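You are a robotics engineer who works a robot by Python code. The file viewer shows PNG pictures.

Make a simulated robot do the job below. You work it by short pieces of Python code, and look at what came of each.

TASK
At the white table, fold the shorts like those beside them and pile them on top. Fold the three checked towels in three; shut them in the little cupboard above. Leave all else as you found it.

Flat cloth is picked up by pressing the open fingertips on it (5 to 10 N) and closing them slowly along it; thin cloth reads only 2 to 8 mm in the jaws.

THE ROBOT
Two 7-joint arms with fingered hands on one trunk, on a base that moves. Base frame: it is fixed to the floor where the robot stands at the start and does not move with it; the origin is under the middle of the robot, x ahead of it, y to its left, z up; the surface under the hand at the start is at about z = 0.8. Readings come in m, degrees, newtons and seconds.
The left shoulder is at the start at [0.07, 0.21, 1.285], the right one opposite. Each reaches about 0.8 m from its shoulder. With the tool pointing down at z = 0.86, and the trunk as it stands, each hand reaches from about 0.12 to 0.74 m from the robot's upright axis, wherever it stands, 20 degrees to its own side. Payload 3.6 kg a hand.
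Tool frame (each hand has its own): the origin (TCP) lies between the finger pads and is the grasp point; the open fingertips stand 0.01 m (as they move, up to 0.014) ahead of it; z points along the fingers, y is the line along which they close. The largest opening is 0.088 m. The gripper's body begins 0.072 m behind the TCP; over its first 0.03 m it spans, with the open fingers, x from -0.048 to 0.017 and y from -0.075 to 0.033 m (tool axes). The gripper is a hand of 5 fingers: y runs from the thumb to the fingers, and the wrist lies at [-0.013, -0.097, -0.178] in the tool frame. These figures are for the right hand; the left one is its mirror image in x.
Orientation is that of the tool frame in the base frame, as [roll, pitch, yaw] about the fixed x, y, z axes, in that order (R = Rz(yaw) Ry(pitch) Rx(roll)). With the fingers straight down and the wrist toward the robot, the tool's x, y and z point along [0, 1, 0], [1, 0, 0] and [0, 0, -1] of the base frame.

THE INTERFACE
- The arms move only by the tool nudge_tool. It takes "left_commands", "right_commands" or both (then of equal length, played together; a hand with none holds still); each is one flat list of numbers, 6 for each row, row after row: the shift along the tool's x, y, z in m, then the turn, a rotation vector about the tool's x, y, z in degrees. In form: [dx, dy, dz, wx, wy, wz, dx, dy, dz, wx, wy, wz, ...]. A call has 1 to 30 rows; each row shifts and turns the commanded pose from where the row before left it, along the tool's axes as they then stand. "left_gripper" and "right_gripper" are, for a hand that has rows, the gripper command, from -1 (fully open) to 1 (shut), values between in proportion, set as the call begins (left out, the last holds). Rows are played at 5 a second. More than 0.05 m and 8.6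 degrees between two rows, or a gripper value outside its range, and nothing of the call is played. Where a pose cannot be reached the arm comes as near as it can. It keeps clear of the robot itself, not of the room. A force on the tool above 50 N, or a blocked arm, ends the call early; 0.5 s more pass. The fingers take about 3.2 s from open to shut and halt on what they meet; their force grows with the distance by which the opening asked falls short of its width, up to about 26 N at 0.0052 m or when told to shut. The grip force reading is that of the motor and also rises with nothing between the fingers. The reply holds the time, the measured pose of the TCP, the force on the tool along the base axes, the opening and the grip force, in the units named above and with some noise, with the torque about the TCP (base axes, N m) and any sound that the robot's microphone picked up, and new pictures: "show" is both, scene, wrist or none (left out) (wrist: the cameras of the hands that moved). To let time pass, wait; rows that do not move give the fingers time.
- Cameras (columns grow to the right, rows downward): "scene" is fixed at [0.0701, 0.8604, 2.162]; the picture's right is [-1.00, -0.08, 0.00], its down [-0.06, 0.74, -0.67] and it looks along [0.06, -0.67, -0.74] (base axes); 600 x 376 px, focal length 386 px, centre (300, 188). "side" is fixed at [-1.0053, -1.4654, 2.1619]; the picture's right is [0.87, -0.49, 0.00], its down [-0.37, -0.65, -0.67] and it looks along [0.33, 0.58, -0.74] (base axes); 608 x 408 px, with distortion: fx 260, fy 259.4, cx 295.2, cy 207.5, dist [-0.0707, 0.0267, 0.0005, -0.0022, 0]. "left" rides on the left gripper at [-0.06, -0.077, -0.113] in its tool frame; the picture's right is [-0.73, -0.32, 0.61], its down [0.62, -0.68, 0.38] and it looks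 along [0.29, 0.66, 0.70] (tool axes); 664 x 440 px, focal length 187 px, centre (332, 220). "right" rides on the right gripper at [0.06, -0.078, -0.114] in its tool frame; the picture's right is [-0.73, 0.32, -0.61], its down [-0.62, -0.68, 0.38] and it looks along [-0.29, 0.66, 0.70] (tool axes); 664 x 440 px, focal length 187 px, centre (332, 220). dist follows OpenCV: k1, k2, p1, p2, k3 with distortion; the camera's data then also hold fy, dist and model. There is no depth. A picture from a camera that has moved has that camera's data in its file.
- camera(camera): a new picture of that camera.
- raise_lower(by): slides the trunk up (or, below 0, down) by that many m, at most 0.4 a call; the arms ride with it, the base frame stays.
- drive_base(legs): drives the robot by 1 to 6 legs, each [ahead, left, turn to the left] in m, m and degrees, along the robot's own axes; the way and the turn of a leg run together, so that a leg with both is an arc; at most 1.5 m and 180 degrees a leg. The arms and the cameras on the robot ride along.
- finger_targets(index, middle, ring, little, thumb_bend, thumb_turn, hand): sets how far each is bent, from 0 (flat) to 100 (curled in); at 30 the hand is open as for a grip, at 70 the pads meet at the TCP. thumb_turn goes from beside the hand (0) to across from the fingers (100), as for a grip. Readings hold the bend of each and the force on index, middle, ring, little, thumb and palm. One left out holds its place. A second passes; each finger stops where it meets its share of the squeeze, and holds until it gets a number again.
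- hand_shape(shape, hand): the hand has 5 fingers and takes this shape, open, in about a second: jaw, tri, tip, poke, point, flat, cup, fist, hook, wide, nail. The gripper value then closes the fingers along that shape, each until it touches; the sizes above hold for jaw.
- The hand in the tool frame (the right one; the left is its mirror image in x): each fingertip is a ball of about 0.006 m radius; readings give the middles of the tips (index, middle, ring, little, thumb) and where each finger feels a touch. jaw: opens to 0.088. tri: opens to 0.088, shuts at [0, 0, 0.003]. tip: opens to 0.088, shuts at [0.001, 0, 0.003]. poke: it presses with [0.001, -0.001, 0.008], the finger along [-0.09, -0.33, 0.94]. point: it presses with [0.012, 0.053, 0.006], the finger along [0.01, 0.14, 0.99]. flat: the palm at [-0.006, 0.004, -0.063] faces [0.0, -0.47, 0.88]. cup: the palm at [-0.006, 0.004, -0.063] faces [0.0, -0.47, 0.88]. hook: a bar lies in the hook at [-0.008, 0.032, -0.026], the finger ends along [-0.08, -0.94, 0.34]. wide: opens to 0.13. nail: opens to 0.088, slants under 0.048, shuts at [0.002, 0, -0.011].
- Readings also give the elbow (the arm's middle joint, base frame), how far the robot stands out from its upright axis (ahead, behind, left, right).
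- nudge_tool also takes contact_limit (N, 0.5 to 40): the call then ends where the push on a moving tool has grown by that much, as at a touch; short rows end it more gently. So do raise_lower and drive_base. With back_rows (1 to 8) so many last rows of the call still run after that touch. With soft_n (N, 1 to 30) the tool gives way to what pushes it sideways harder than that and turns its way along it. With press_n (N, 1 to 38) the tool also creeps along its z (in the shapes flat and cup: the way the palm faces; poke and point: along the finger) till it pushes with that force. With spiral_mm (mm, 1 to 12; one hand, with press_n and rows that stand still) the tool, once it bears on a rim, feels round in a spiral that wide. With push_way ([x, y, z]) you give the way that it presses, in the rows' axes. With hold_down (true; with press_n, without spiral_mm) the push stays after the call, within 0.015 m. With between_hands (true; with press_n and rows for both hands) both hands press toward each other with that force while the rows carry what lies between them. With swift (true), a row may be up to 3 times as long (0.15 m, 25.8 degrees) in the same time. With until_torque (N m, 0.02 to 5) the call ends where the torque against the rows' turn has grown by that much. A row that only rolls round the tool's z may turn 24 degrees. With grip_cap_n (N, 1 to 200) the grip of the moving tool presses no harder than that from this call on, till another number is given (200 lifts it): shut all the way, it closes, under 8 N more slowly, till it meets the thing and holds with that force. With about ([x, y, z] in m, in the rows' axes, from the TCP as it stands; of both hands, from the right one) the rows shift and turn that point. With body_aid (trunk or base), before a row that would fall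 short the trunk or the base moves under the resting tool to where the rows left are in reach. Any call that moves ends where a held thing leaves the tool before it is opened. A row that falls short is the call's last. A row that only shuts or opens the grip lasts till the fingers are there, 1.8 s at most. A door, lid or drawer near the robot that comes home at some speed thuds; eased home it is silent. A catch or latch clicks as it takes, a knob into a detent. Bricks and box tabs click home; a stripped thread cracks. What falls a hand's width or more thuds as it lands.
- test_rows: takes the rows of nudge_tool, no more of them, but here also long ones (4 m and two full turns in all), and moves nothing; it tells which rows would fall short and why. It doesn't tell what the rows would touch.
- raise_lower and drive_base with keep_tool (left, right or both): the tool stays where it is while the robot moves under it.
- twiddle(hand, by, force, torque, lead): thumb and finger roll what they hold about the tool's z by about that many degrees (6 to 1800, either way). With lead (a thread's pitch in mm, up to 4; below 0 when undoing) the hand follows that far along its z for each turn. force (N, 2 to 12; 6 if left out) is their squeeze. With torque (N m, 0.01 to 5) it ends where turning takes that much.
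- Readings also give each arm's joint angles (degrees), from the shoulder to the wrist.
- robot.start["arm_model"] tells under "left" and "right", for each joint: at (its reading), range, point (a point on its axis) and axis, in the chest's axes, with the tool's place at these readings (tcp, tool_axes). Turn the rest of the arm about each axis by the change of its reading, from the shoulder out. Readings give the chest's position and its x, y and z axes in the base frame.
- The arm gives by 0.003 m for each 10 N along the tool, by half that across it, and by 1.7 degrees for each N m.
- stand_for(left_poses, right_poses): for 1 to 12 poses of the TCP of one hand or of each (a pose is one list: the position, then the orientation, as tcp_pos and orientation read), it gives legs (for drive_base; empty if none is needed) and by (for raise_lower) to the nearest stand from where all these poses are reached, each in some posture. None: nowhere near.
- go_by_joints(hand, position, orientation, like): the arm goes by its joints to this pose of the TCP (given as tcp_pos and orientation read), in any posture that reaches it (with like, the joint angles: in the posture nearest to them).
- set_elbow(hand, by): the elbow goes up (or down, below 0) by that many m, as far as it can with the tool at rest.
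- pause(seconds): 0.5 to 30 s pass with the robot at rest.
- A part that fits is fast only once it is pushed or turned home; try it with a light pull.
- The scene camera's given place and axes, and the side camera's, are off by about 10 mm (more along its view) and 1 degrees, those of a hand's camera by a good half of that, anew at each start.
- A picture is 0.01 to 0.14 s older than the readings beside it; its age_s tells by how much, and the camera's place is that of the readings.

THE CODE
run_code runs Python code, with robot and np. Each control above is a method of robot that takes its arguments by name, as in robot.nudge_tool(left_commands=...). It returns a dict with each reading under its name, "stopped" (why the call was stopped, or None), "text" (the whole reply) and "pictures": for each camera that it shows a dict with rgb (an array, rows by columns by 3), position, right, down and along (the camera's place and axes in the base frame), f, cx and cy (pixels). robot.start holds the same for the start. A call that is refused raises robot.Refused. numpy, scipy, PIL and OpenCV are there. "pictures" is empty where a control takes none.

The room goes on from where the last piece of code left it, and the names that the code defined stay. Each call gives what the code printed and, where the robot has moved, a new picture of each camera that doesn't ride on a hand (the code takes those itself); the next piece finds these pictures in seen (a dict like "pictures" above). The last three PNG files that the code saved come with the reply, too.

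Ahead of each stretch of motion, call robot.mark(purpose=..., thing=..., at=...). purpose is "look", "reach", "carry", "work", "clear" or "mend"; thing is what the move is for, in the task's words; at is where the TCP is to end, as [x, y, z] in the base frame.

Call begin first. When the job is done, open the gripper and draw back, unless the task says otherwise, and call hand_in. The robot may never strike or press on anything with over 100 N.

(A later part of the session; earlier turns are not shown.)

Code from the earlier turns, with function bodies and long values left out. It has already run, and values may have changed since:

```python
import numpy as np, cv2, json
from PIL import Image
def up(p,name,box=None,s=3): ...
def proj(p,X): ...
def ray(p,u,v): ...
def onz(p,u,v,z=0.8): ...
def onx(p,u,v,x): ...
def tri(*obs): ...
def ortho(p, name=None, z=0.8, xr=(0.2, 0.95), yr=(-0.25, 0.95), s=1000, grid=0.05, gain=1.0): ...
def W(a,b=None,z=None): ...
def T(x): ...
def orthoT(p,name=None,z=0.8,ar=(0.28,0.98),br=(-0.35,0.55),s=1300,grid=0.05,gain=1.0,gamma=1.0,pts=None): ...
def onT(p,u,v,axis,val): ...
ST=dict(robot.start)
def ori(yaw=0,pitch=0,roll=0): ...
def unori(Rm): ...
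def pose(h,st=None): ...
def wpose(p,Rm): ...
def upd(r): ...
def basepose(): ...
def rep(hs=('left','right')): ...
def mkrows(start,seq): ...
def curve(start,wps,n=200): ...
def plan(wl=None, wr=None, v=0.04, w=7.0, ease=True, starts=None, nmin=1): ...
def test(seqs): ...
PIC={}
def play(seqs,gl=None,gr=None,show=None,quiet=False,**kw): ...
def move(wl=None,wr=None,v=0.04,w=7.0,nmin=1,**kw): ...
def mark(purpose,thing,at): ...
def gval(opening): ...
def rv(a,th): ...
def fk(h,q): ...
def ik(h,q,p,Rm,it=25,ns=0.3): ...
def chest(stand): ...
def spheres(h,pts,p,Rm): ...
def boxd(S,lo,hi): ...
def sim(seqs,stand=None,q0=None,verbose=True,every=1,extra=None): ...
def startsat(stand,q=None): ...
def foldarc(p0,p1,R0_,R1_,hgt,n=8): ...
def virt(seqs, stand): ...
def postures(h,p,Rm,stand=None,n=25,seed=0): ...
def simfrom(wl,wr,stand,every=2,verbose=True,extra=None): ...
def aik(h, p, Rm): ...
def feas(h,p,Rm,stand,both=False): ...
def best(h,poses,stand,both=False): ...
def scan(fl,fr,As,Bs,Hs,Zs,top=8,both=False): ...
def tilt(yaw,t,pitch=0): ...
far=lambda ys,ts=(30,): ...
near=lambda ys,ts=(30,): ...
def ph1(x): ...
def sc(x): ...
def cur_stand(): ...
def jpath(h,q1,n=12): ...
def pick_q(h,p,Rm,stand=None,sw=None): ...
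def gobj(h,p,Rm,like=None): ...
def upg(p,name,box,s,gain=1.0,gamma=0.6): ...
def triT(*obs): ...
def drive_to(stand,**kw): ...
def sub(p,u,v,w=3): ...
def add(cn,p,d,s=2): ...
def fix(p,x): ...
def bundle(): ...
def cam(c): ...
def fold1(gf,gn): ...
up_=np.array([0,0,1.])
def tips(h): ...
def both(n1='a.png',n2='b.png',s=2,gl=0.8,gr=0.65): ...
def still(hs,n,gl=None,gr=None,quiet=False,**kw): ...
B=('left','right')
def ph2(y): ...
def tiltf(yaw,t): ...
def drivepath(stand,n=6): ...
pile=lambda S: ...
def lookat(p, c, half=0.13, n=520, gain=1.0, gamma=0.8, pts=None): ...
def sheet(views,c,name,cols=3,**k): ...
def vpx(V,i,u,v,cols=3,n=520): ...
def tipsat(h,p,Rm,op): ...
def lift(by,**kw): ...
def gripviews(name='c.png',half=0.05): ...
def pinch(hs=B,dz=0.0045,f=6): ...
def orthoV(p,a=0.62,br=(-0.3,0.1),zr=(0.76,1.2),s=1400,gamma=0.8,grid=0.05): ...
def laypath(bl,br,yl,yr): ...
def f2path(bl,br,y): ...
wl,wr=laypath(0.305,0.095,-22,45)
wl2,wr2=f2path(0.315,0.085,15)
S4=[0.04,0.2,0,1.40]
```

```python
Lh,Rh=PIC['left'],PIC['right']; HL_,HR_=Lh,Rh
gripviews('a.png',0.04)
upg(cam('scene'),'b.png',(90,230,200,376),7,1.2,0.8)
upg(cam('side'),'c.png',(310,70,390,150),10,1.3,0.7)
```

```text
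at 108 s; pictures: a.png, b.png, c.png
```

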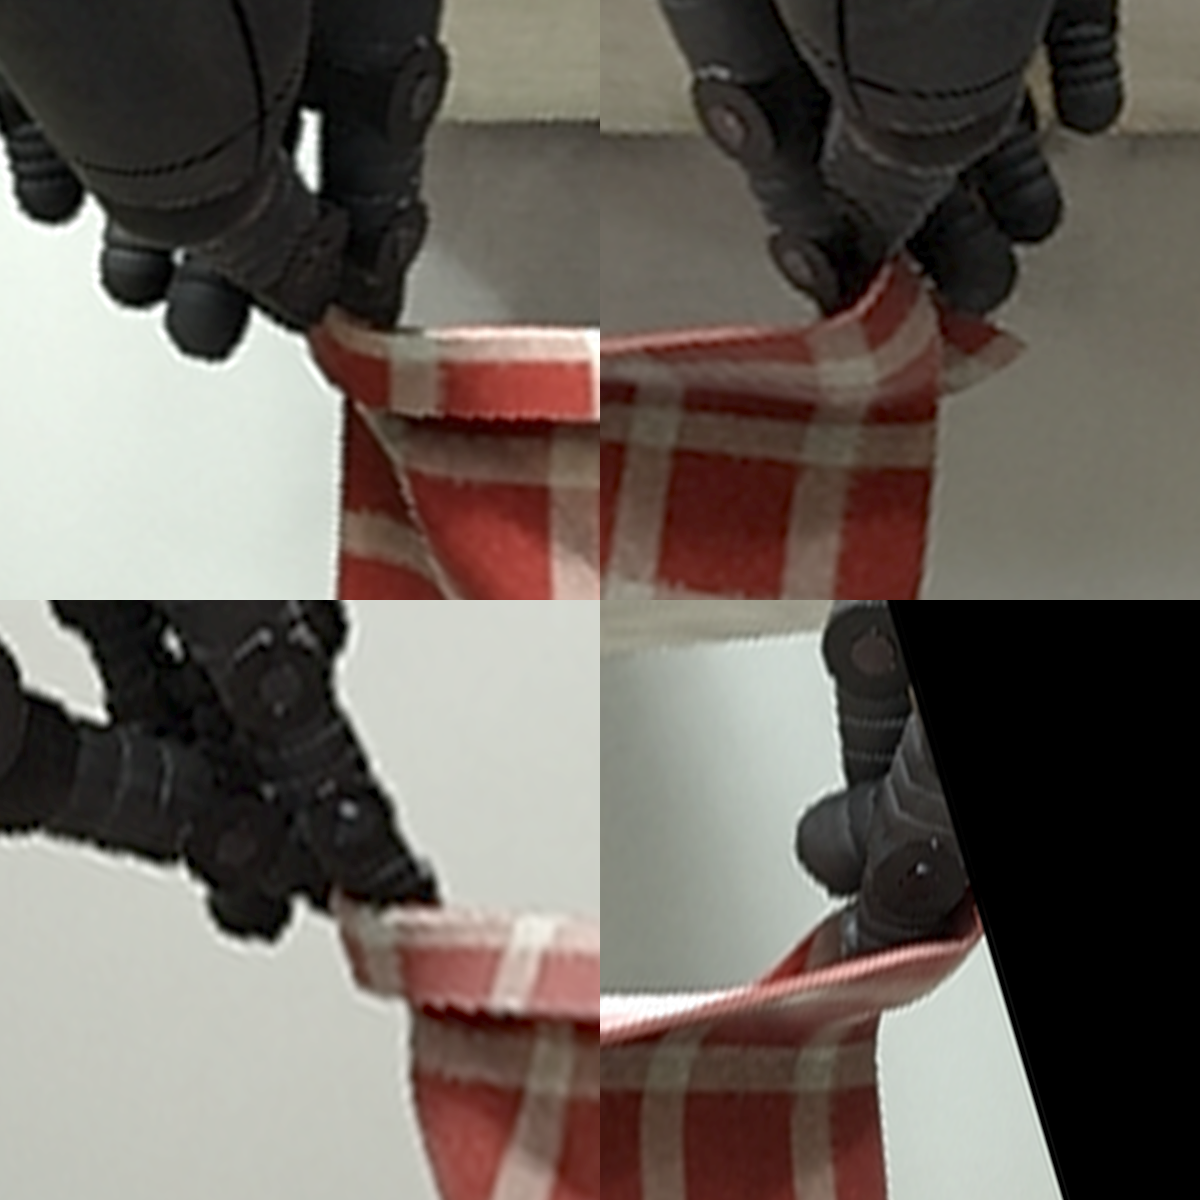

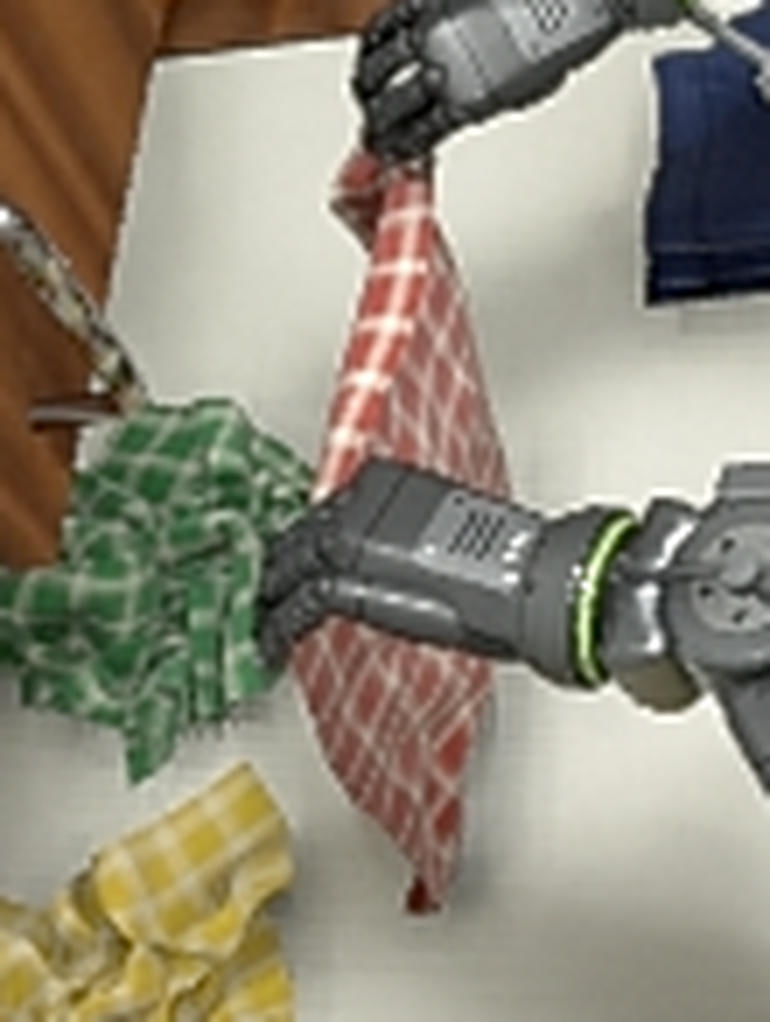

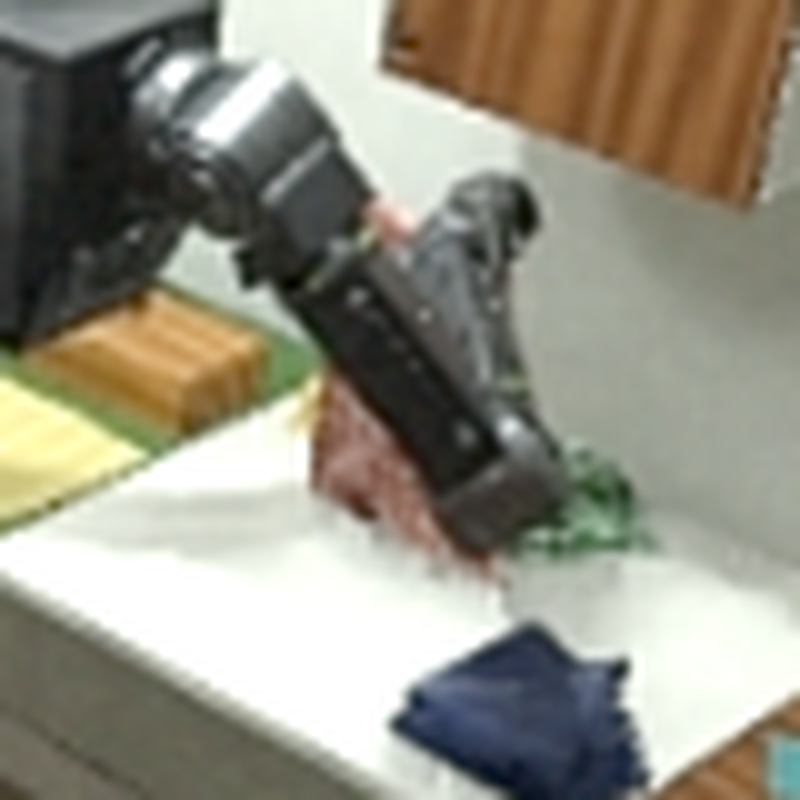

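```python
bl,br=0.301,0.097
prof=[(0.652,1.138,50),(0.632,1.112,48),(0.55,1.03,42),(0.43,0.94,32),(0.305,0.872,22)]
wl=[([a,bl,z],tiltf(-22,t)) for a,z,t in prof]; wr=[([a,br,z],tiltf(45,t)) for a,z,t in prof]
s=plan(wl,wr,v=0.024); t=test(s); print(t.split('\n')[0]); sim(s,extra=pile)
mark('work','checked towel (red)',[0.305,bl,0.872])
def top3(name='c.png',z=0.803,ar=(0.28,0.76),br=(0.0,0.42),s=1250,pts=None,cs=('left','right','scene')):
    Image.fromarray(np.hstack([orthoT(cam(c),z=z,ar=ar,br=br,s=s,pts=pts,gamma=0.85) for c in cs])).save(name)
if t.startswith('every'):
    play(s); both(); top3()
```

```text
every row is in reach
 err 0.000 margin 31 arms 0.142 cup 0.030 body 0.058 table 0.136 extra 0.112 | qL [-19.  37. -57. 107. -65. -43.  82.] qR [-23.  39. -46. 110. -47. -23.  47.]
t 113.6 stopped None base [ 0.0404  0.2035 -0.1   ] chestz 1.4
  left [0.3068 0.3007 0.8711] ypr [-23.5  20.3   8.7] F [-0.3 -0.1  0.1] open 0.0 gf 2.5 ff [0.1, 0.1, 0.0, 0.0, 0.0, 0.0] elb [0.122 0.597 1.153] q [2.1, 42.0, -83.5, 106.6, -59.2, -58.3, 91.6]
  right [0.3061 0.0967 0.8718] ypr [ 46.9  15.6 -16.1] F [2.6 1.2 0.8] open 0.0 gf 2.9 ff [0.0, 0.0, 0.0, 0.0, 0.1, 0.0] elb [-0.005 -0.154  1.155] q [-30.4, 31.8, -34.7, 109.2, -33.3, -16.0, 25.5]
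at 114 s; pictures: scene, side, a.png, b.png, c.png
```

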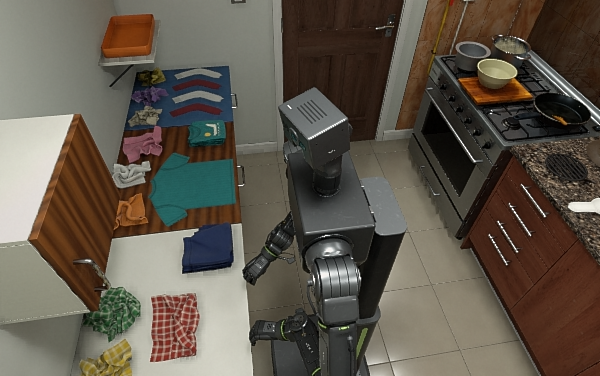

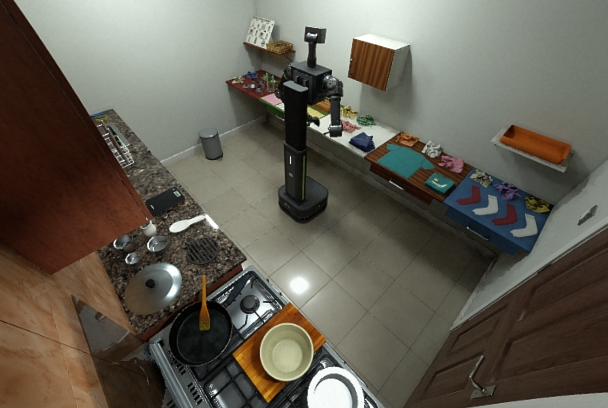

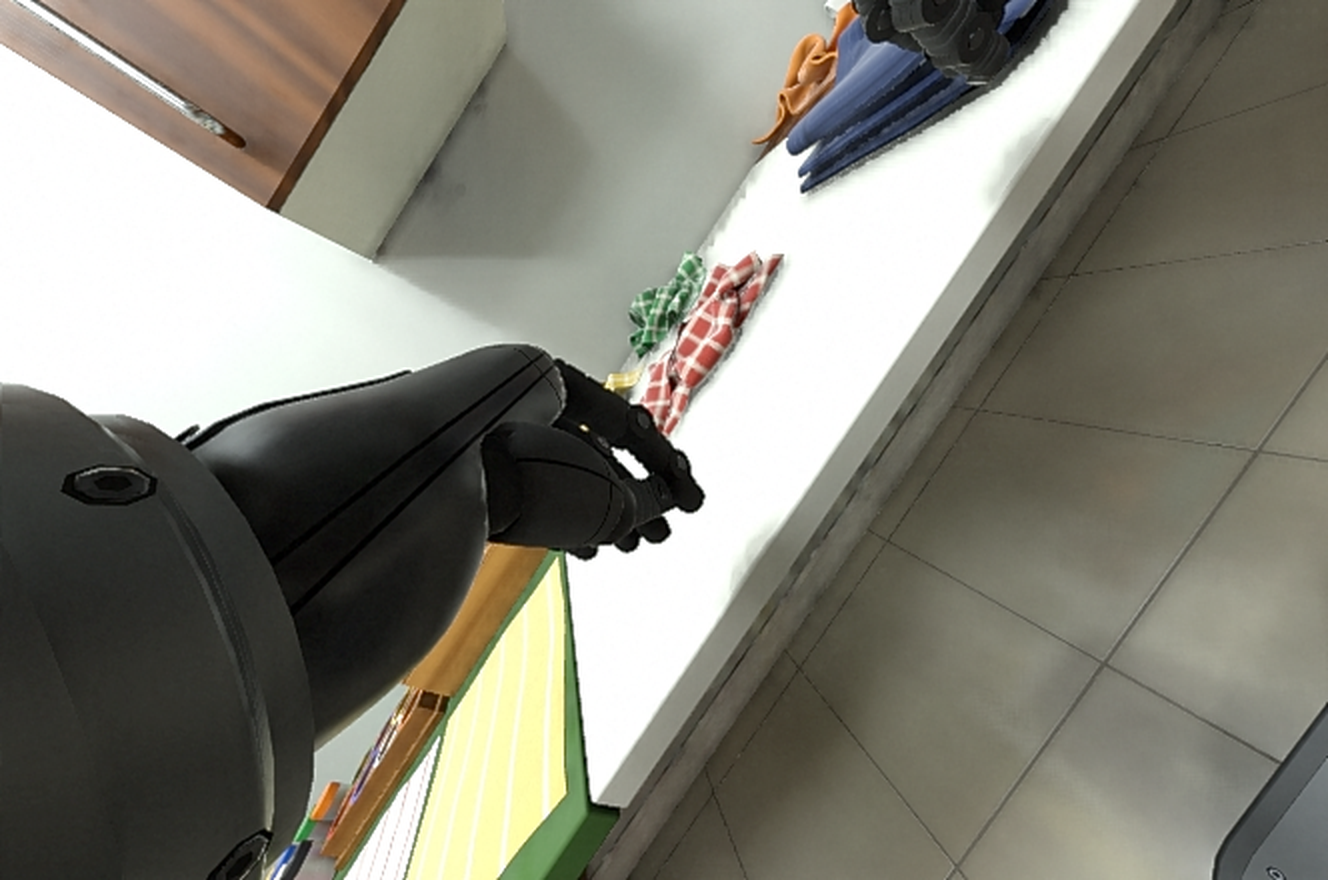

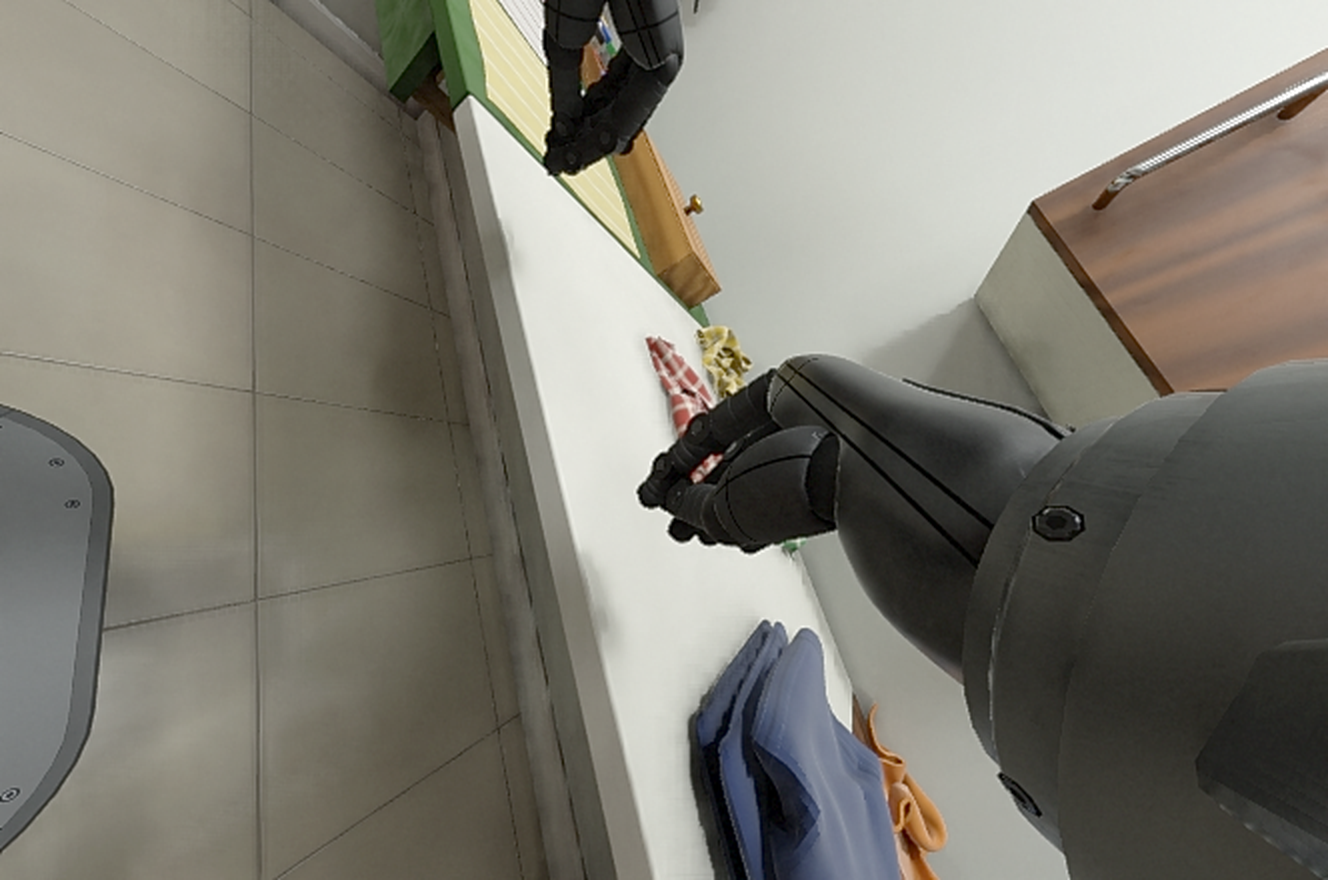

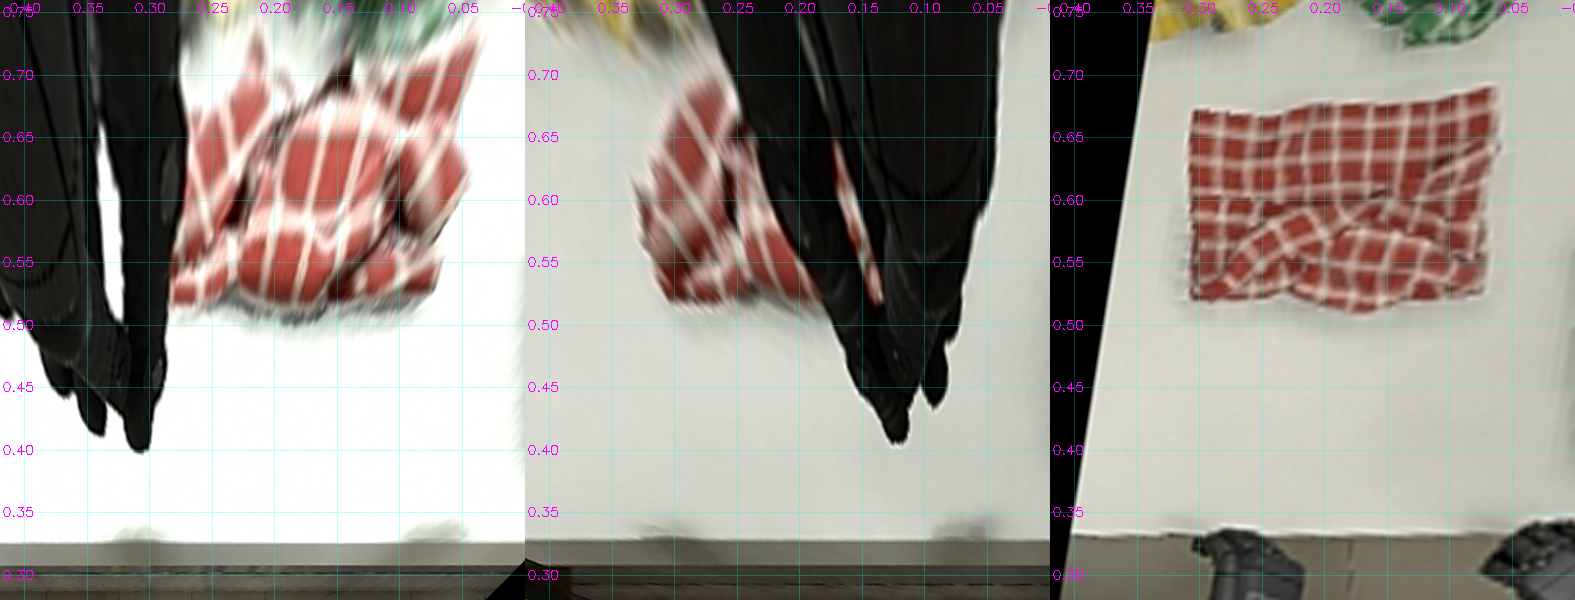

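```python
for h in B: print(h,ST[h+'_bend'],ST[h+'_fingertips'])
print(ST['text'])
up(PIC['scene'],'a.png',(140,280,215,376),12)
V=[lookat(PIC['left'],[0.58,0.19,0.81],0.15,750),lookat(PIC['right'],[0.58,0.19,0.81],0.15,750)]
Image.fromarray(np.hstack([v['rgb'][200:560] for v in V])).save('b.png')
```

```text
left [72.0, 73.0, 71.0, 71.0, 70.0, 100.0] [[-0.0091, 0.0002, 0.0009], [0.0084, -0.002, 0.0], [0.0238, 0.0035, -0.0003], [0.036, 0.0046, -0.0104], [-0.0018, 0.008, -0.0014]]
right [71.0, 74.0, 71.0, 71.0, 70.0, 100.0] [[0.0091, 0.0003, 0.0016], [-0.0094, -0.0038, 0.0], [-0.0236, 0.0029, 0.0004], [-0.0368, 0.0042, -0.0097], [0.0004, 0.0058, -0.0005]]
clock: 113.6
left_tcp_pos: [0.2249, 0.366, 0.8711]
left_orientation: [159.5, -8.2, 83.6]
left_force: [-0.3, -0.2, 0.1]
left_ft_torque: [0.0, 0.0, 0.01]
left_opening: 0.0
left_gripper_force: 2.5
left_shape: jaw
left_bend: [72.0, 73.0, 71.0, 71.0, 70.0, 100.0]
left_finger forces: [0.1, 0.1, 0.0, 0.0, 0.0, 0.0]
left_fingertips: [[-0.0091, 0.0002, 0.0009], [0.0084, -0.002, 0.0], [0.0238, 0.0035, -0.0003], [0.036, 0.0046, -0.0104], [-0.0018, 0.008, -0.0014]]
left_joint angles: [2.1, 42.0, -83.5, 106.6, -59.2, -58.3, 91.6]
left_elbow: [-0.026, 0.609, 1.153]
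right_tcp_pos: [0.2736, 0.1679, 0.8718]
right_orientation: [163.8, 15.5, 146.5]
right_force: [2.2, 1.8, 0.8]
right_ft_torque: [-0.25, 0.26, 0.03]
right_opening: 0.0
right_gripper_force: 2.9
right_shape: jaw
right_bend: [71.0, 74.0, 71.0, 71.0, 70.0, 100.0]
right_finger forces: [0.0, 0.0, 0.0, 0.0, 0.1, 0.0]
right_fingertips: [[0.0091, 0.0003, 0.0016], [-0.0094, -0.0038, 0.0], [-0.0236, 0.0029, 0.0004], [-0.0368, 0.0042, -0.0097], [0.0004, 0.0058, -0.0005]]
right_joint angles: [-30.4, 31.8, -34.7, 109.2, -33.3, -16.0, 25.5]
right_elbow: [0.032, -0.151, 1.155]
left joints allow a turn about the tool's z of: [110.0, -100.0]
right joints allow a turn about the tool's z of: [30.0, -210.0]
trunk travel left (down, up): [-0.936, 0.004]
robot x, y, heading: [-0.01, 0.2072, 13.9]
stands out: [0.3, 0.27, 0.46, 0.43]
chest position: [-0.0098, 0.2072, 1.4]
chest axes: [[0.9702, 0.2423, -0.0004], [-0.2423, 0.9702, -0.0001], [0.0003, 0.0001, 1.0]]
at 114 s; pictures: a.png, b.png
```

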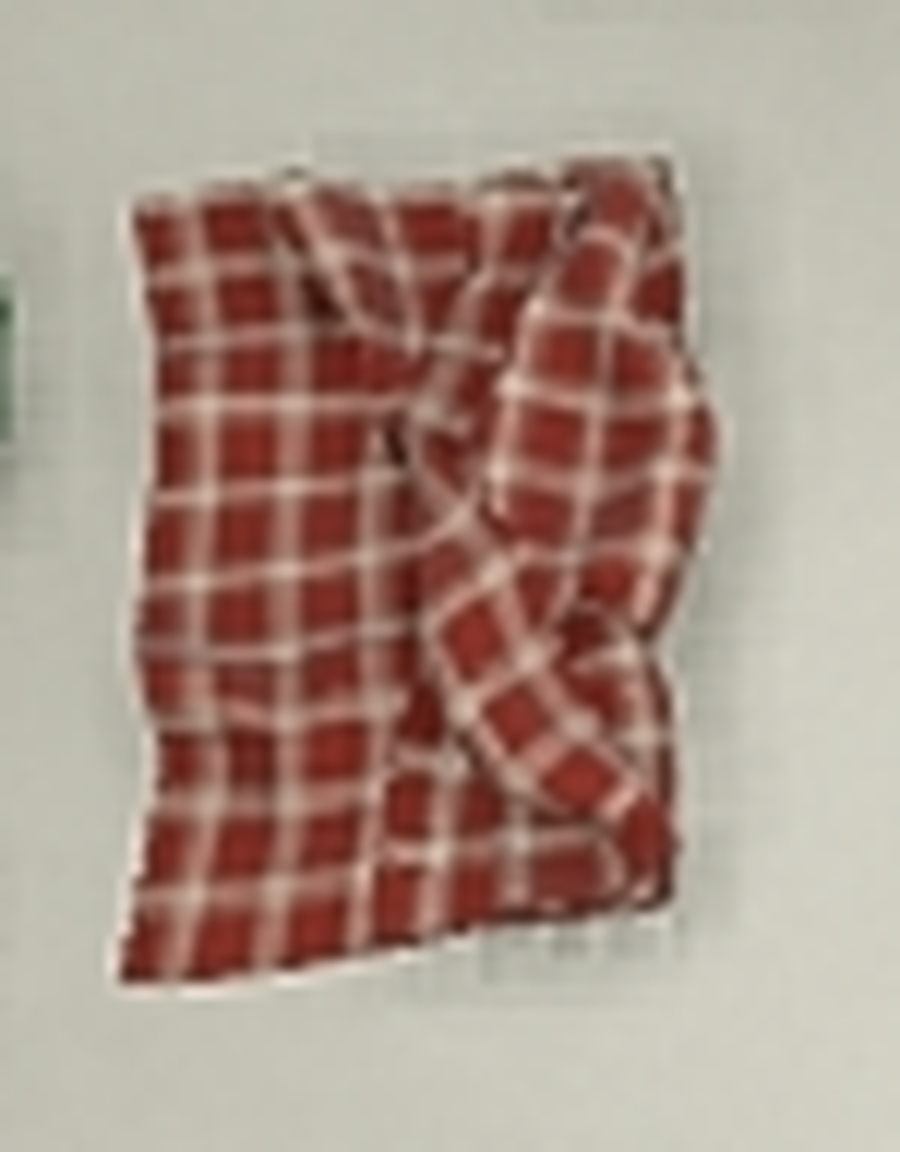

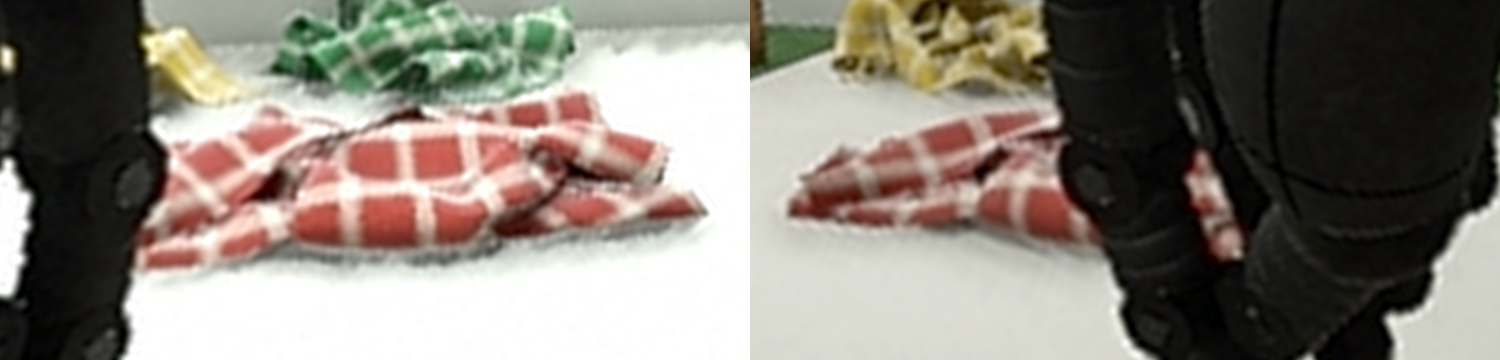

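```python
Sx=PIC['scene']
print(onT(Sx,140+120/12,280+978/12,2,0.803),onT(Sx,140+135/12,280+205/12,2,0.803))
def laypath(bl,br,yl,yr):
    prof=[(0.64,1.0,25),(0.655,1.14,50),(0.55,1.03,42),(0.43,0.94,32),(0.32,0.88,20),(0.40,0.92,5),(0.51,0.83,-5)]
    return [([a,bl,z],tiltf(yl,t)) for a,z,t in prof],[([a,br,z],tiltf(yr,t)) for a,z,t in prof]
for y in (10,20):
    wl,wr=laypath(0.295,0.085,-y,y); wl2,wr2=f2path(0.295,0.085,y)
    o=scan({0:[([0.655,0.292,0.81],ori(-y+3))]+wl+wl2},{0:[([0.672,0.08,0.81],ori(y+3))]+wr+wr2},[0.04,0.07,0.1,0.13],[0.2],[0],[1.28,1.31,1.34,1.37,1.4],top=5)
```

```text
[0.672  0.3037 0.803 ] [0.69   0.0645 0.803 ]
(np.float64(12.2), (0.07, 0.2, 0.0, 1.37), 12, 0, 18, 0)
(np.float64(9.7), (0.04, 0.2, 0.0, 1.34), 10, 0, 11, 0)
(np.float64(8.7), (0.1, 0.2, 0.0, 1.4), 9, 0, 14, 0)
(np.float64(3.3), (0.07, 0.2, 0.0, 1.34), 3, 0, 5, 0)
(np.float64(-99.0), (0.04, 0.2, 0.0, 1.37), 11, 0, -99, 0)
(np.float64(18.5), (0.07, 0.2, 0.0, 1.37), 19, 0, 18, 0)
(np.float64(16.7), (0.1, 0.2, 0.0, 1.4), 17, 0, 22, 0)
(np.float64(8.3), (0.04, 0.2, 0.0, 1.34), 8, 0, 14, 0)
(np.float64(6.3), (0.07, 0.2, 0.0, 1.34), 6, 0, 13, 0)
(np.float64(4.6), (0.1, 0.2, 0.0, 1.37), 5, 0, 11, 0)
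at 114 s; pictures: none, as the robot has not moved
```

```python
mark('mend','checked towel (red)',[0.648,0.288,0.812])
drive_to([0.10,0.2035,0,1.4])
GL=np.array([0.648,0.288,0.812]);GR=np.array([0.664,0.081,0.812]);YL,YR=-18,24
wl=[([0.52,0.295,0.89],ori(YL,8)),(GL+0.035*up_,ori(YL))]; wr=[([0.53,0.088,0.89],ori(32,8)),(GR+0.035*up_,ori(YR))]
s=plan(wl,wr,v=0.035); t=test(s); print(t.split('\n')[0]); sim(s,extra=pile)
def cornerview(GL,GR,YL,YR,op,name='c.png',z=0.803,w=0.06):
    ims=[]
    for h,G,Y in(('left',GL,YL),('right',GR,YR)):
        if G is None: continue
        ims.append(orthoT(cam(h),z=z,ar=(round(G[0],2)-w,round(G[0],2)+w),br=(round(G[1],2)-w,round(G[1],2)+w),s=int(330/w),grid=0.02,pts=tipsat(h,G,ori(Y),op),gamma=0.8 if h=='left' else 0.65))
    Image.fromarray(np.hstack(ims)).save(name)
if t.startswith('every'):
    play(s,gl=gval(0.03),gr=gval(0.03),grip_cap_n=8)
    for h in B: print(ST[h+'_fingertips'])
    both(); cornerview(GL,GR,YL,YR,0.03)
```

```text
every row is in reach
 err 0.000 margin 28 arms 0.112 cup 0.169 body 0.064 table 0.107 extra 0.092 | qL [ 34.  18. -64.  60.  19. -34.  37.] qR [ 35.  19. -62.  54.  35. -29.  14.]
t 119.2 stopped None base [ 0.0979  0.2025 -0.3   ] chestz 1.3993
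  left [0.6489 0.2878 0.8462] ypr [-17.8  -0.3  -0.2] F [0.2 0.  0.9] open 0.0294 gf 0.0 ff [0.0, 0.0, 0.0, 0.0, 0.0, 0.0] elb [0.375 0.495 1.182] q [42.4, 20.6, -82.7, 61.1, 20.0, -32.2, 53.5]
  right [0.6652 0.0811 0.8463] ypr [23.8 -0.  -0. ] F [ 0.4 -0.5 -0.2] open 0.0297 gf 0.0 ff [0.0, 0.0, 0.1, 0.2, 0.1, 0.0] elb [ 0.344 -0.086  1.157] q [32.2, 19.5, -55.7, 56.9, 32.2, -31.0, 12.3]
[[-0.0054, 0.0206, 0.0031], [0.0091, 0.0216, 0.0037], [0.0237, 0.0204, -0.0004], [0.0366, 0.0231, -0.0112], [-0.0001, -0.0222, 0.0024]]
[[0.005, 0.0217, 0.0024], [-0.0097, 0.0205, 0.0027], [-0.0232, 0.0213, 0.0008], [-0.0359, 0.0226, -0.01], [0.0005, -0.022, 0.0029]]
at 119 s; pictures: scene, side, a.png, b.png, c.png
```

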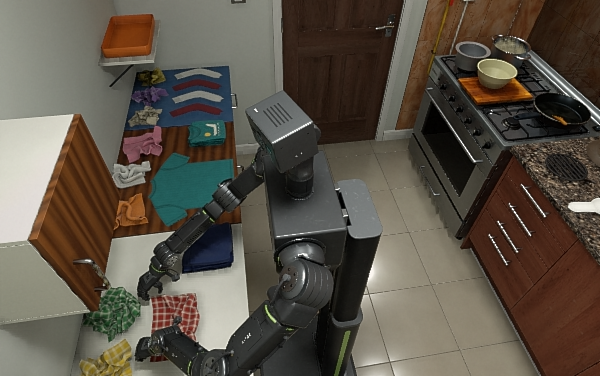

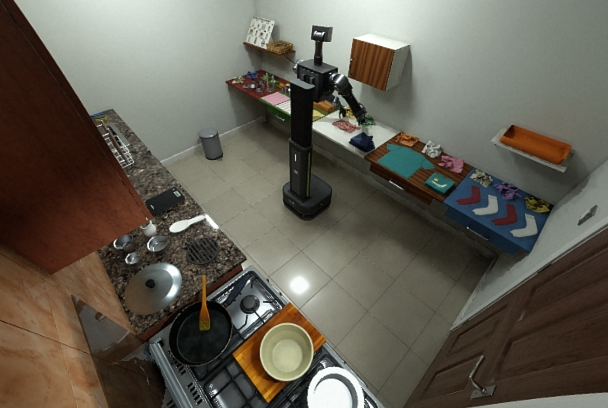

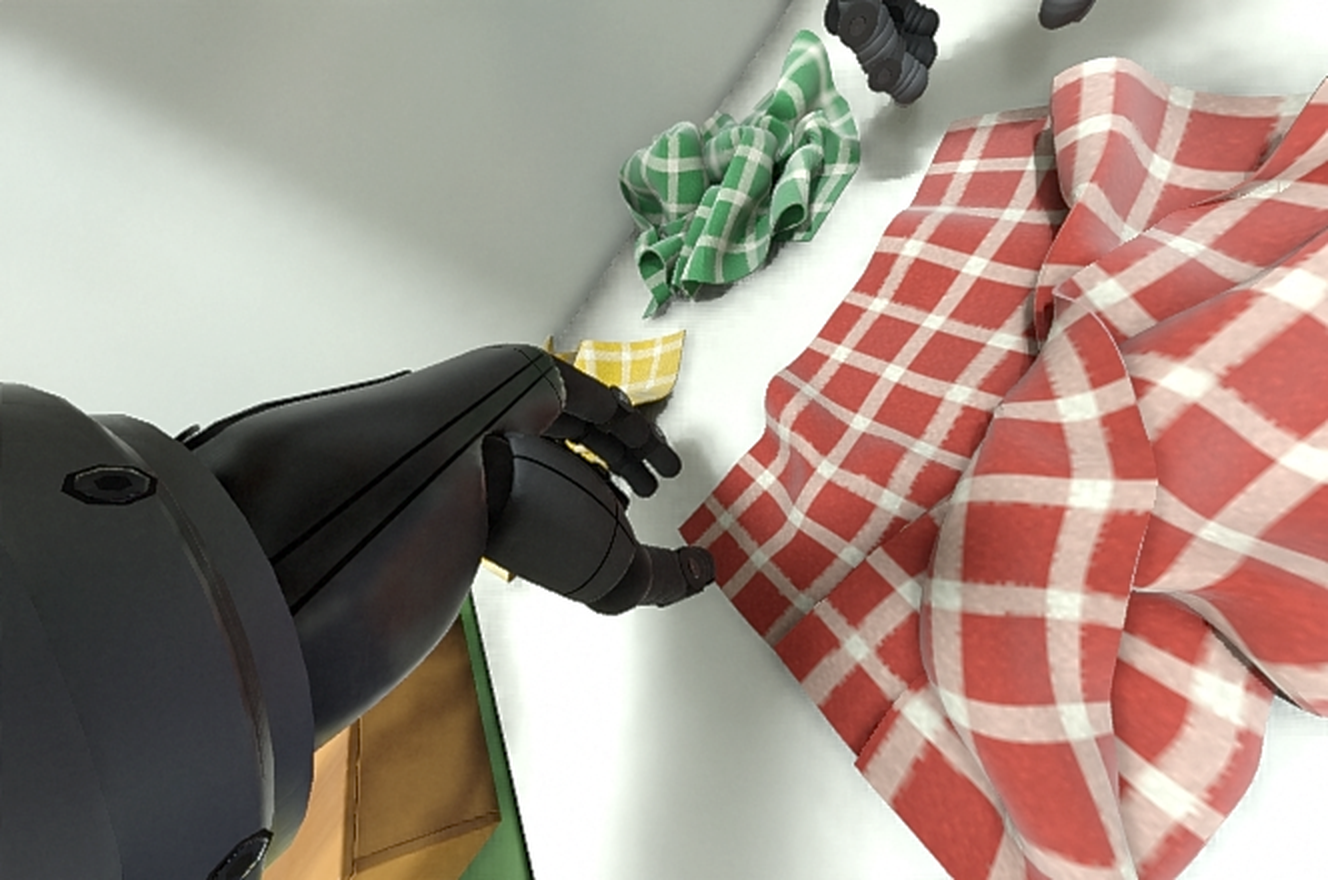

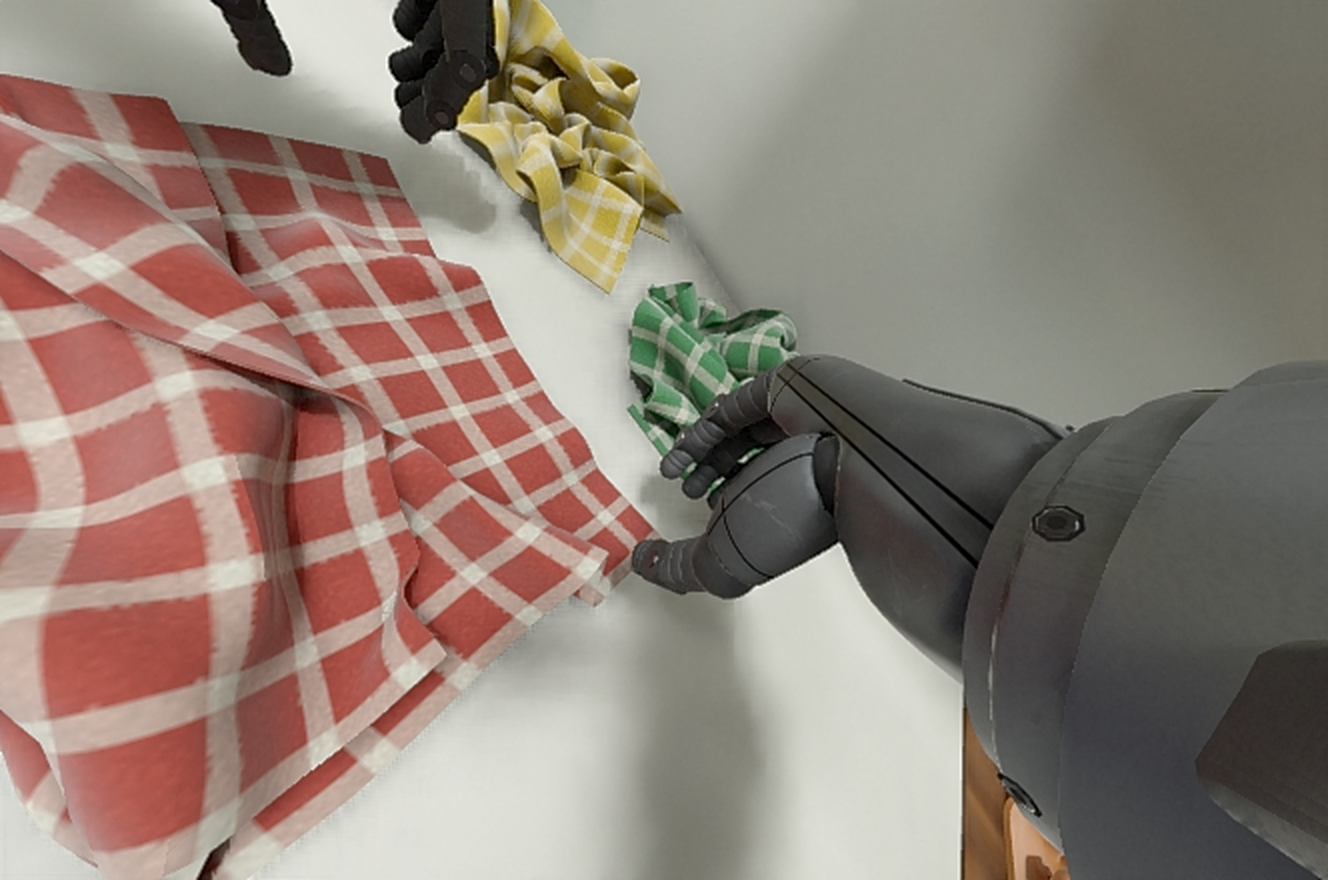

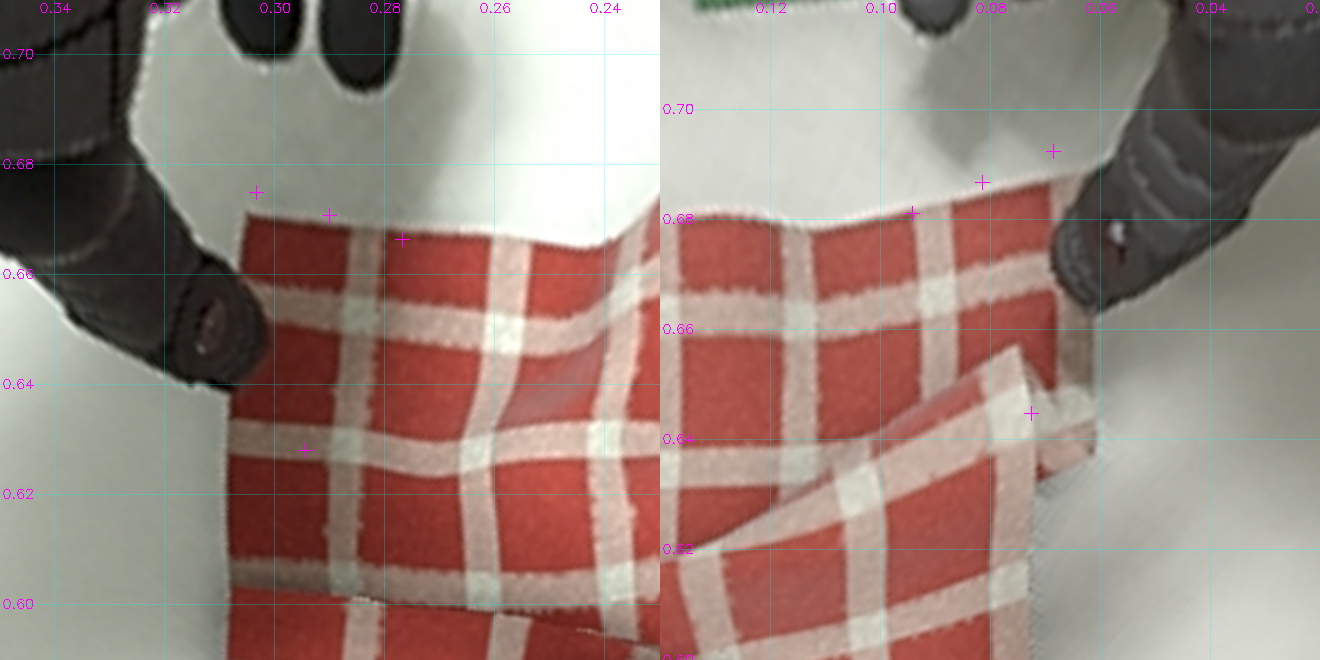

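```python
GL=np.array([0.645,0.289,0.811]);GR=np.array([0.6665,0.079,0.811])
move([(GL+0.015*up_,ori(YL)),(GL+0.0035*up_,ori(YL))],[(GR+[0.004,0,0.015],ori(YR)),(GR+0.0035*up_,ori(YR))],v=0.015,gr=gval(0.024),quiet=True)
pinch(dz=0.004)
def fing():
    for h in B: print(h,ST[h+'_gripper_force'],ST[h+'_opening'],np.array(ST[h+'_fingertips'])[[0,1,4]].round(4).tolist())
fing(); gripviews()
```

```text
[('left', np.float64(0.8111), 5.1), ('right', np.float64(0.8092), 14.9)]
t 124.2 stopped None base [ 0.0979  0.2025 -0.3   ] chestz 1.3994
  left [0.6446 0.2889 0.8125] ypr [-18.3   0.1   0.3] F [0.1 0.7 5.3] open 0.0 gf 8.3 ff [0.1, 0.1, 0.0, 0.2, 0.1, 0.0] elb [0.369 0.469 1.17 ] q [40.0, 15.6, -82.4, 50.0, 17.6, -25.4, 52.9]
  right [0.666  0.0798 0.8102] ypr [24.4  0.1  0.1] F [1.4 0.3 6.8] open 0.0 gf 8.0 ff [0.0, 0.0, 0.1, 0.0, 0.1, 0.0] elb [ 0.358 -0.054  1.158] q [34.8, 13.6, -58.7, 40.4, 42.7, -21.3, 1.4]
left 8.3 0.0 [[-0.0069, 0.0001, 0.0037], [0.0102, 0.0014, 0.0039], [-0.0001, -0.0071, 0.0034]]
right 8.0 0.0 [[0.0046, -0.0008, 0.0028], [-0.0102, 0.0016, 0.0038], [-0.0002, -0.0064, 0.0028]]
at 124 s; pictures: scene, side, c.png
```

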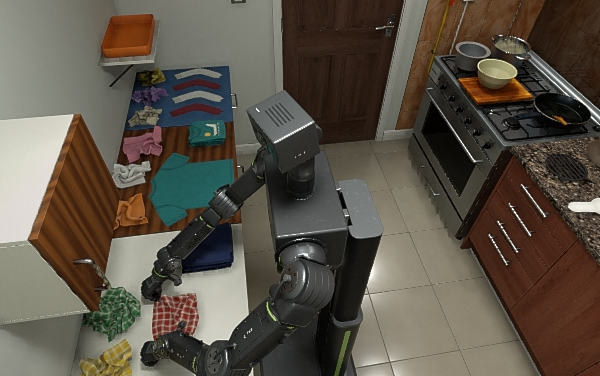

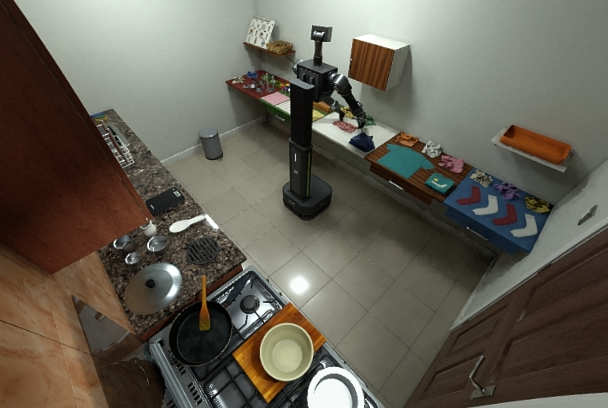

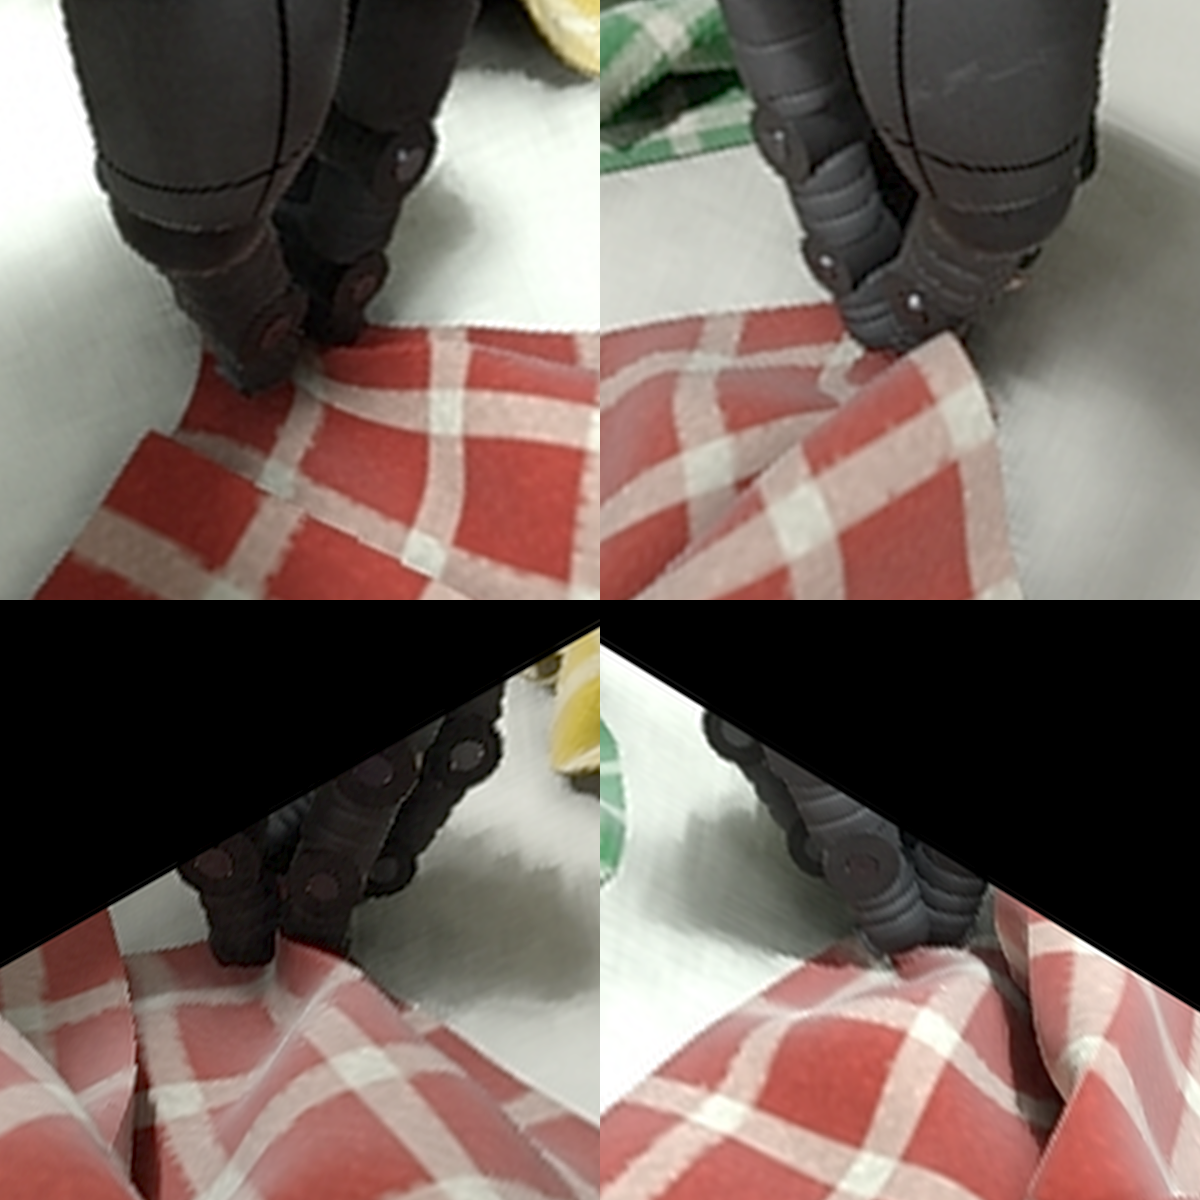

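```python
pl,Rl=pose('left');pr,Rr=pose('right')
wl=[(pl+[-0.004,0,0.03],Rl),([0.63,0.291,0.92],tiltf(-20,10))]
wr=[(pr+[-0.006,0,0.03],Rr),([0.635,0.081,0.92],tiltf(20,10))]
move(wl,wr,v=0.028); fing(); both()
```

```text
t 126.1 stopped None base [ 0.0979  0.2025 -0.3   ] chestz 1.4
  left [0.6295 0.2916 0.9185] ypr [-20.1   9.5   3.4] F [ 0.3 -0.1  0. ] open 0.0 gf 7.9 ff [0.0, 0.0, 0.1, 0.0, 0.1, 0.0] elb [0.344 0.552 1.186] q [37.3, 32.0, -76.4, 87.4, 2.1, -42.8, 60.9]
  right [0.6351 0.0801 0.9175] ypr [20.1  9.1 -3.4] F [0.6 0.4 0. ] open 0.0 gf 7.9 ff [0.0, 0.0, 0.1, 0.1, 0.0, 0.1] elb [ 0.28  -0.128  1.139] q [18.4, 27.0, -44.9, 87.4, 8.4, -41.3, 28.8]
left 7.9 0.0 [[-0.0069, 0.0001, 0.0037], [0.0092, 0.0016, 0.0039], [-0.0001, -0.0071, 0.0034]]
right 7.9 0.0 [[0.0051, 0.0002, 0.0035], [-0.0102, 0.0016, 0.0038], [-0.0011, -0.0045, 0.0034]]
at 126 s; pictures: scene, side, a.png, b.png
```

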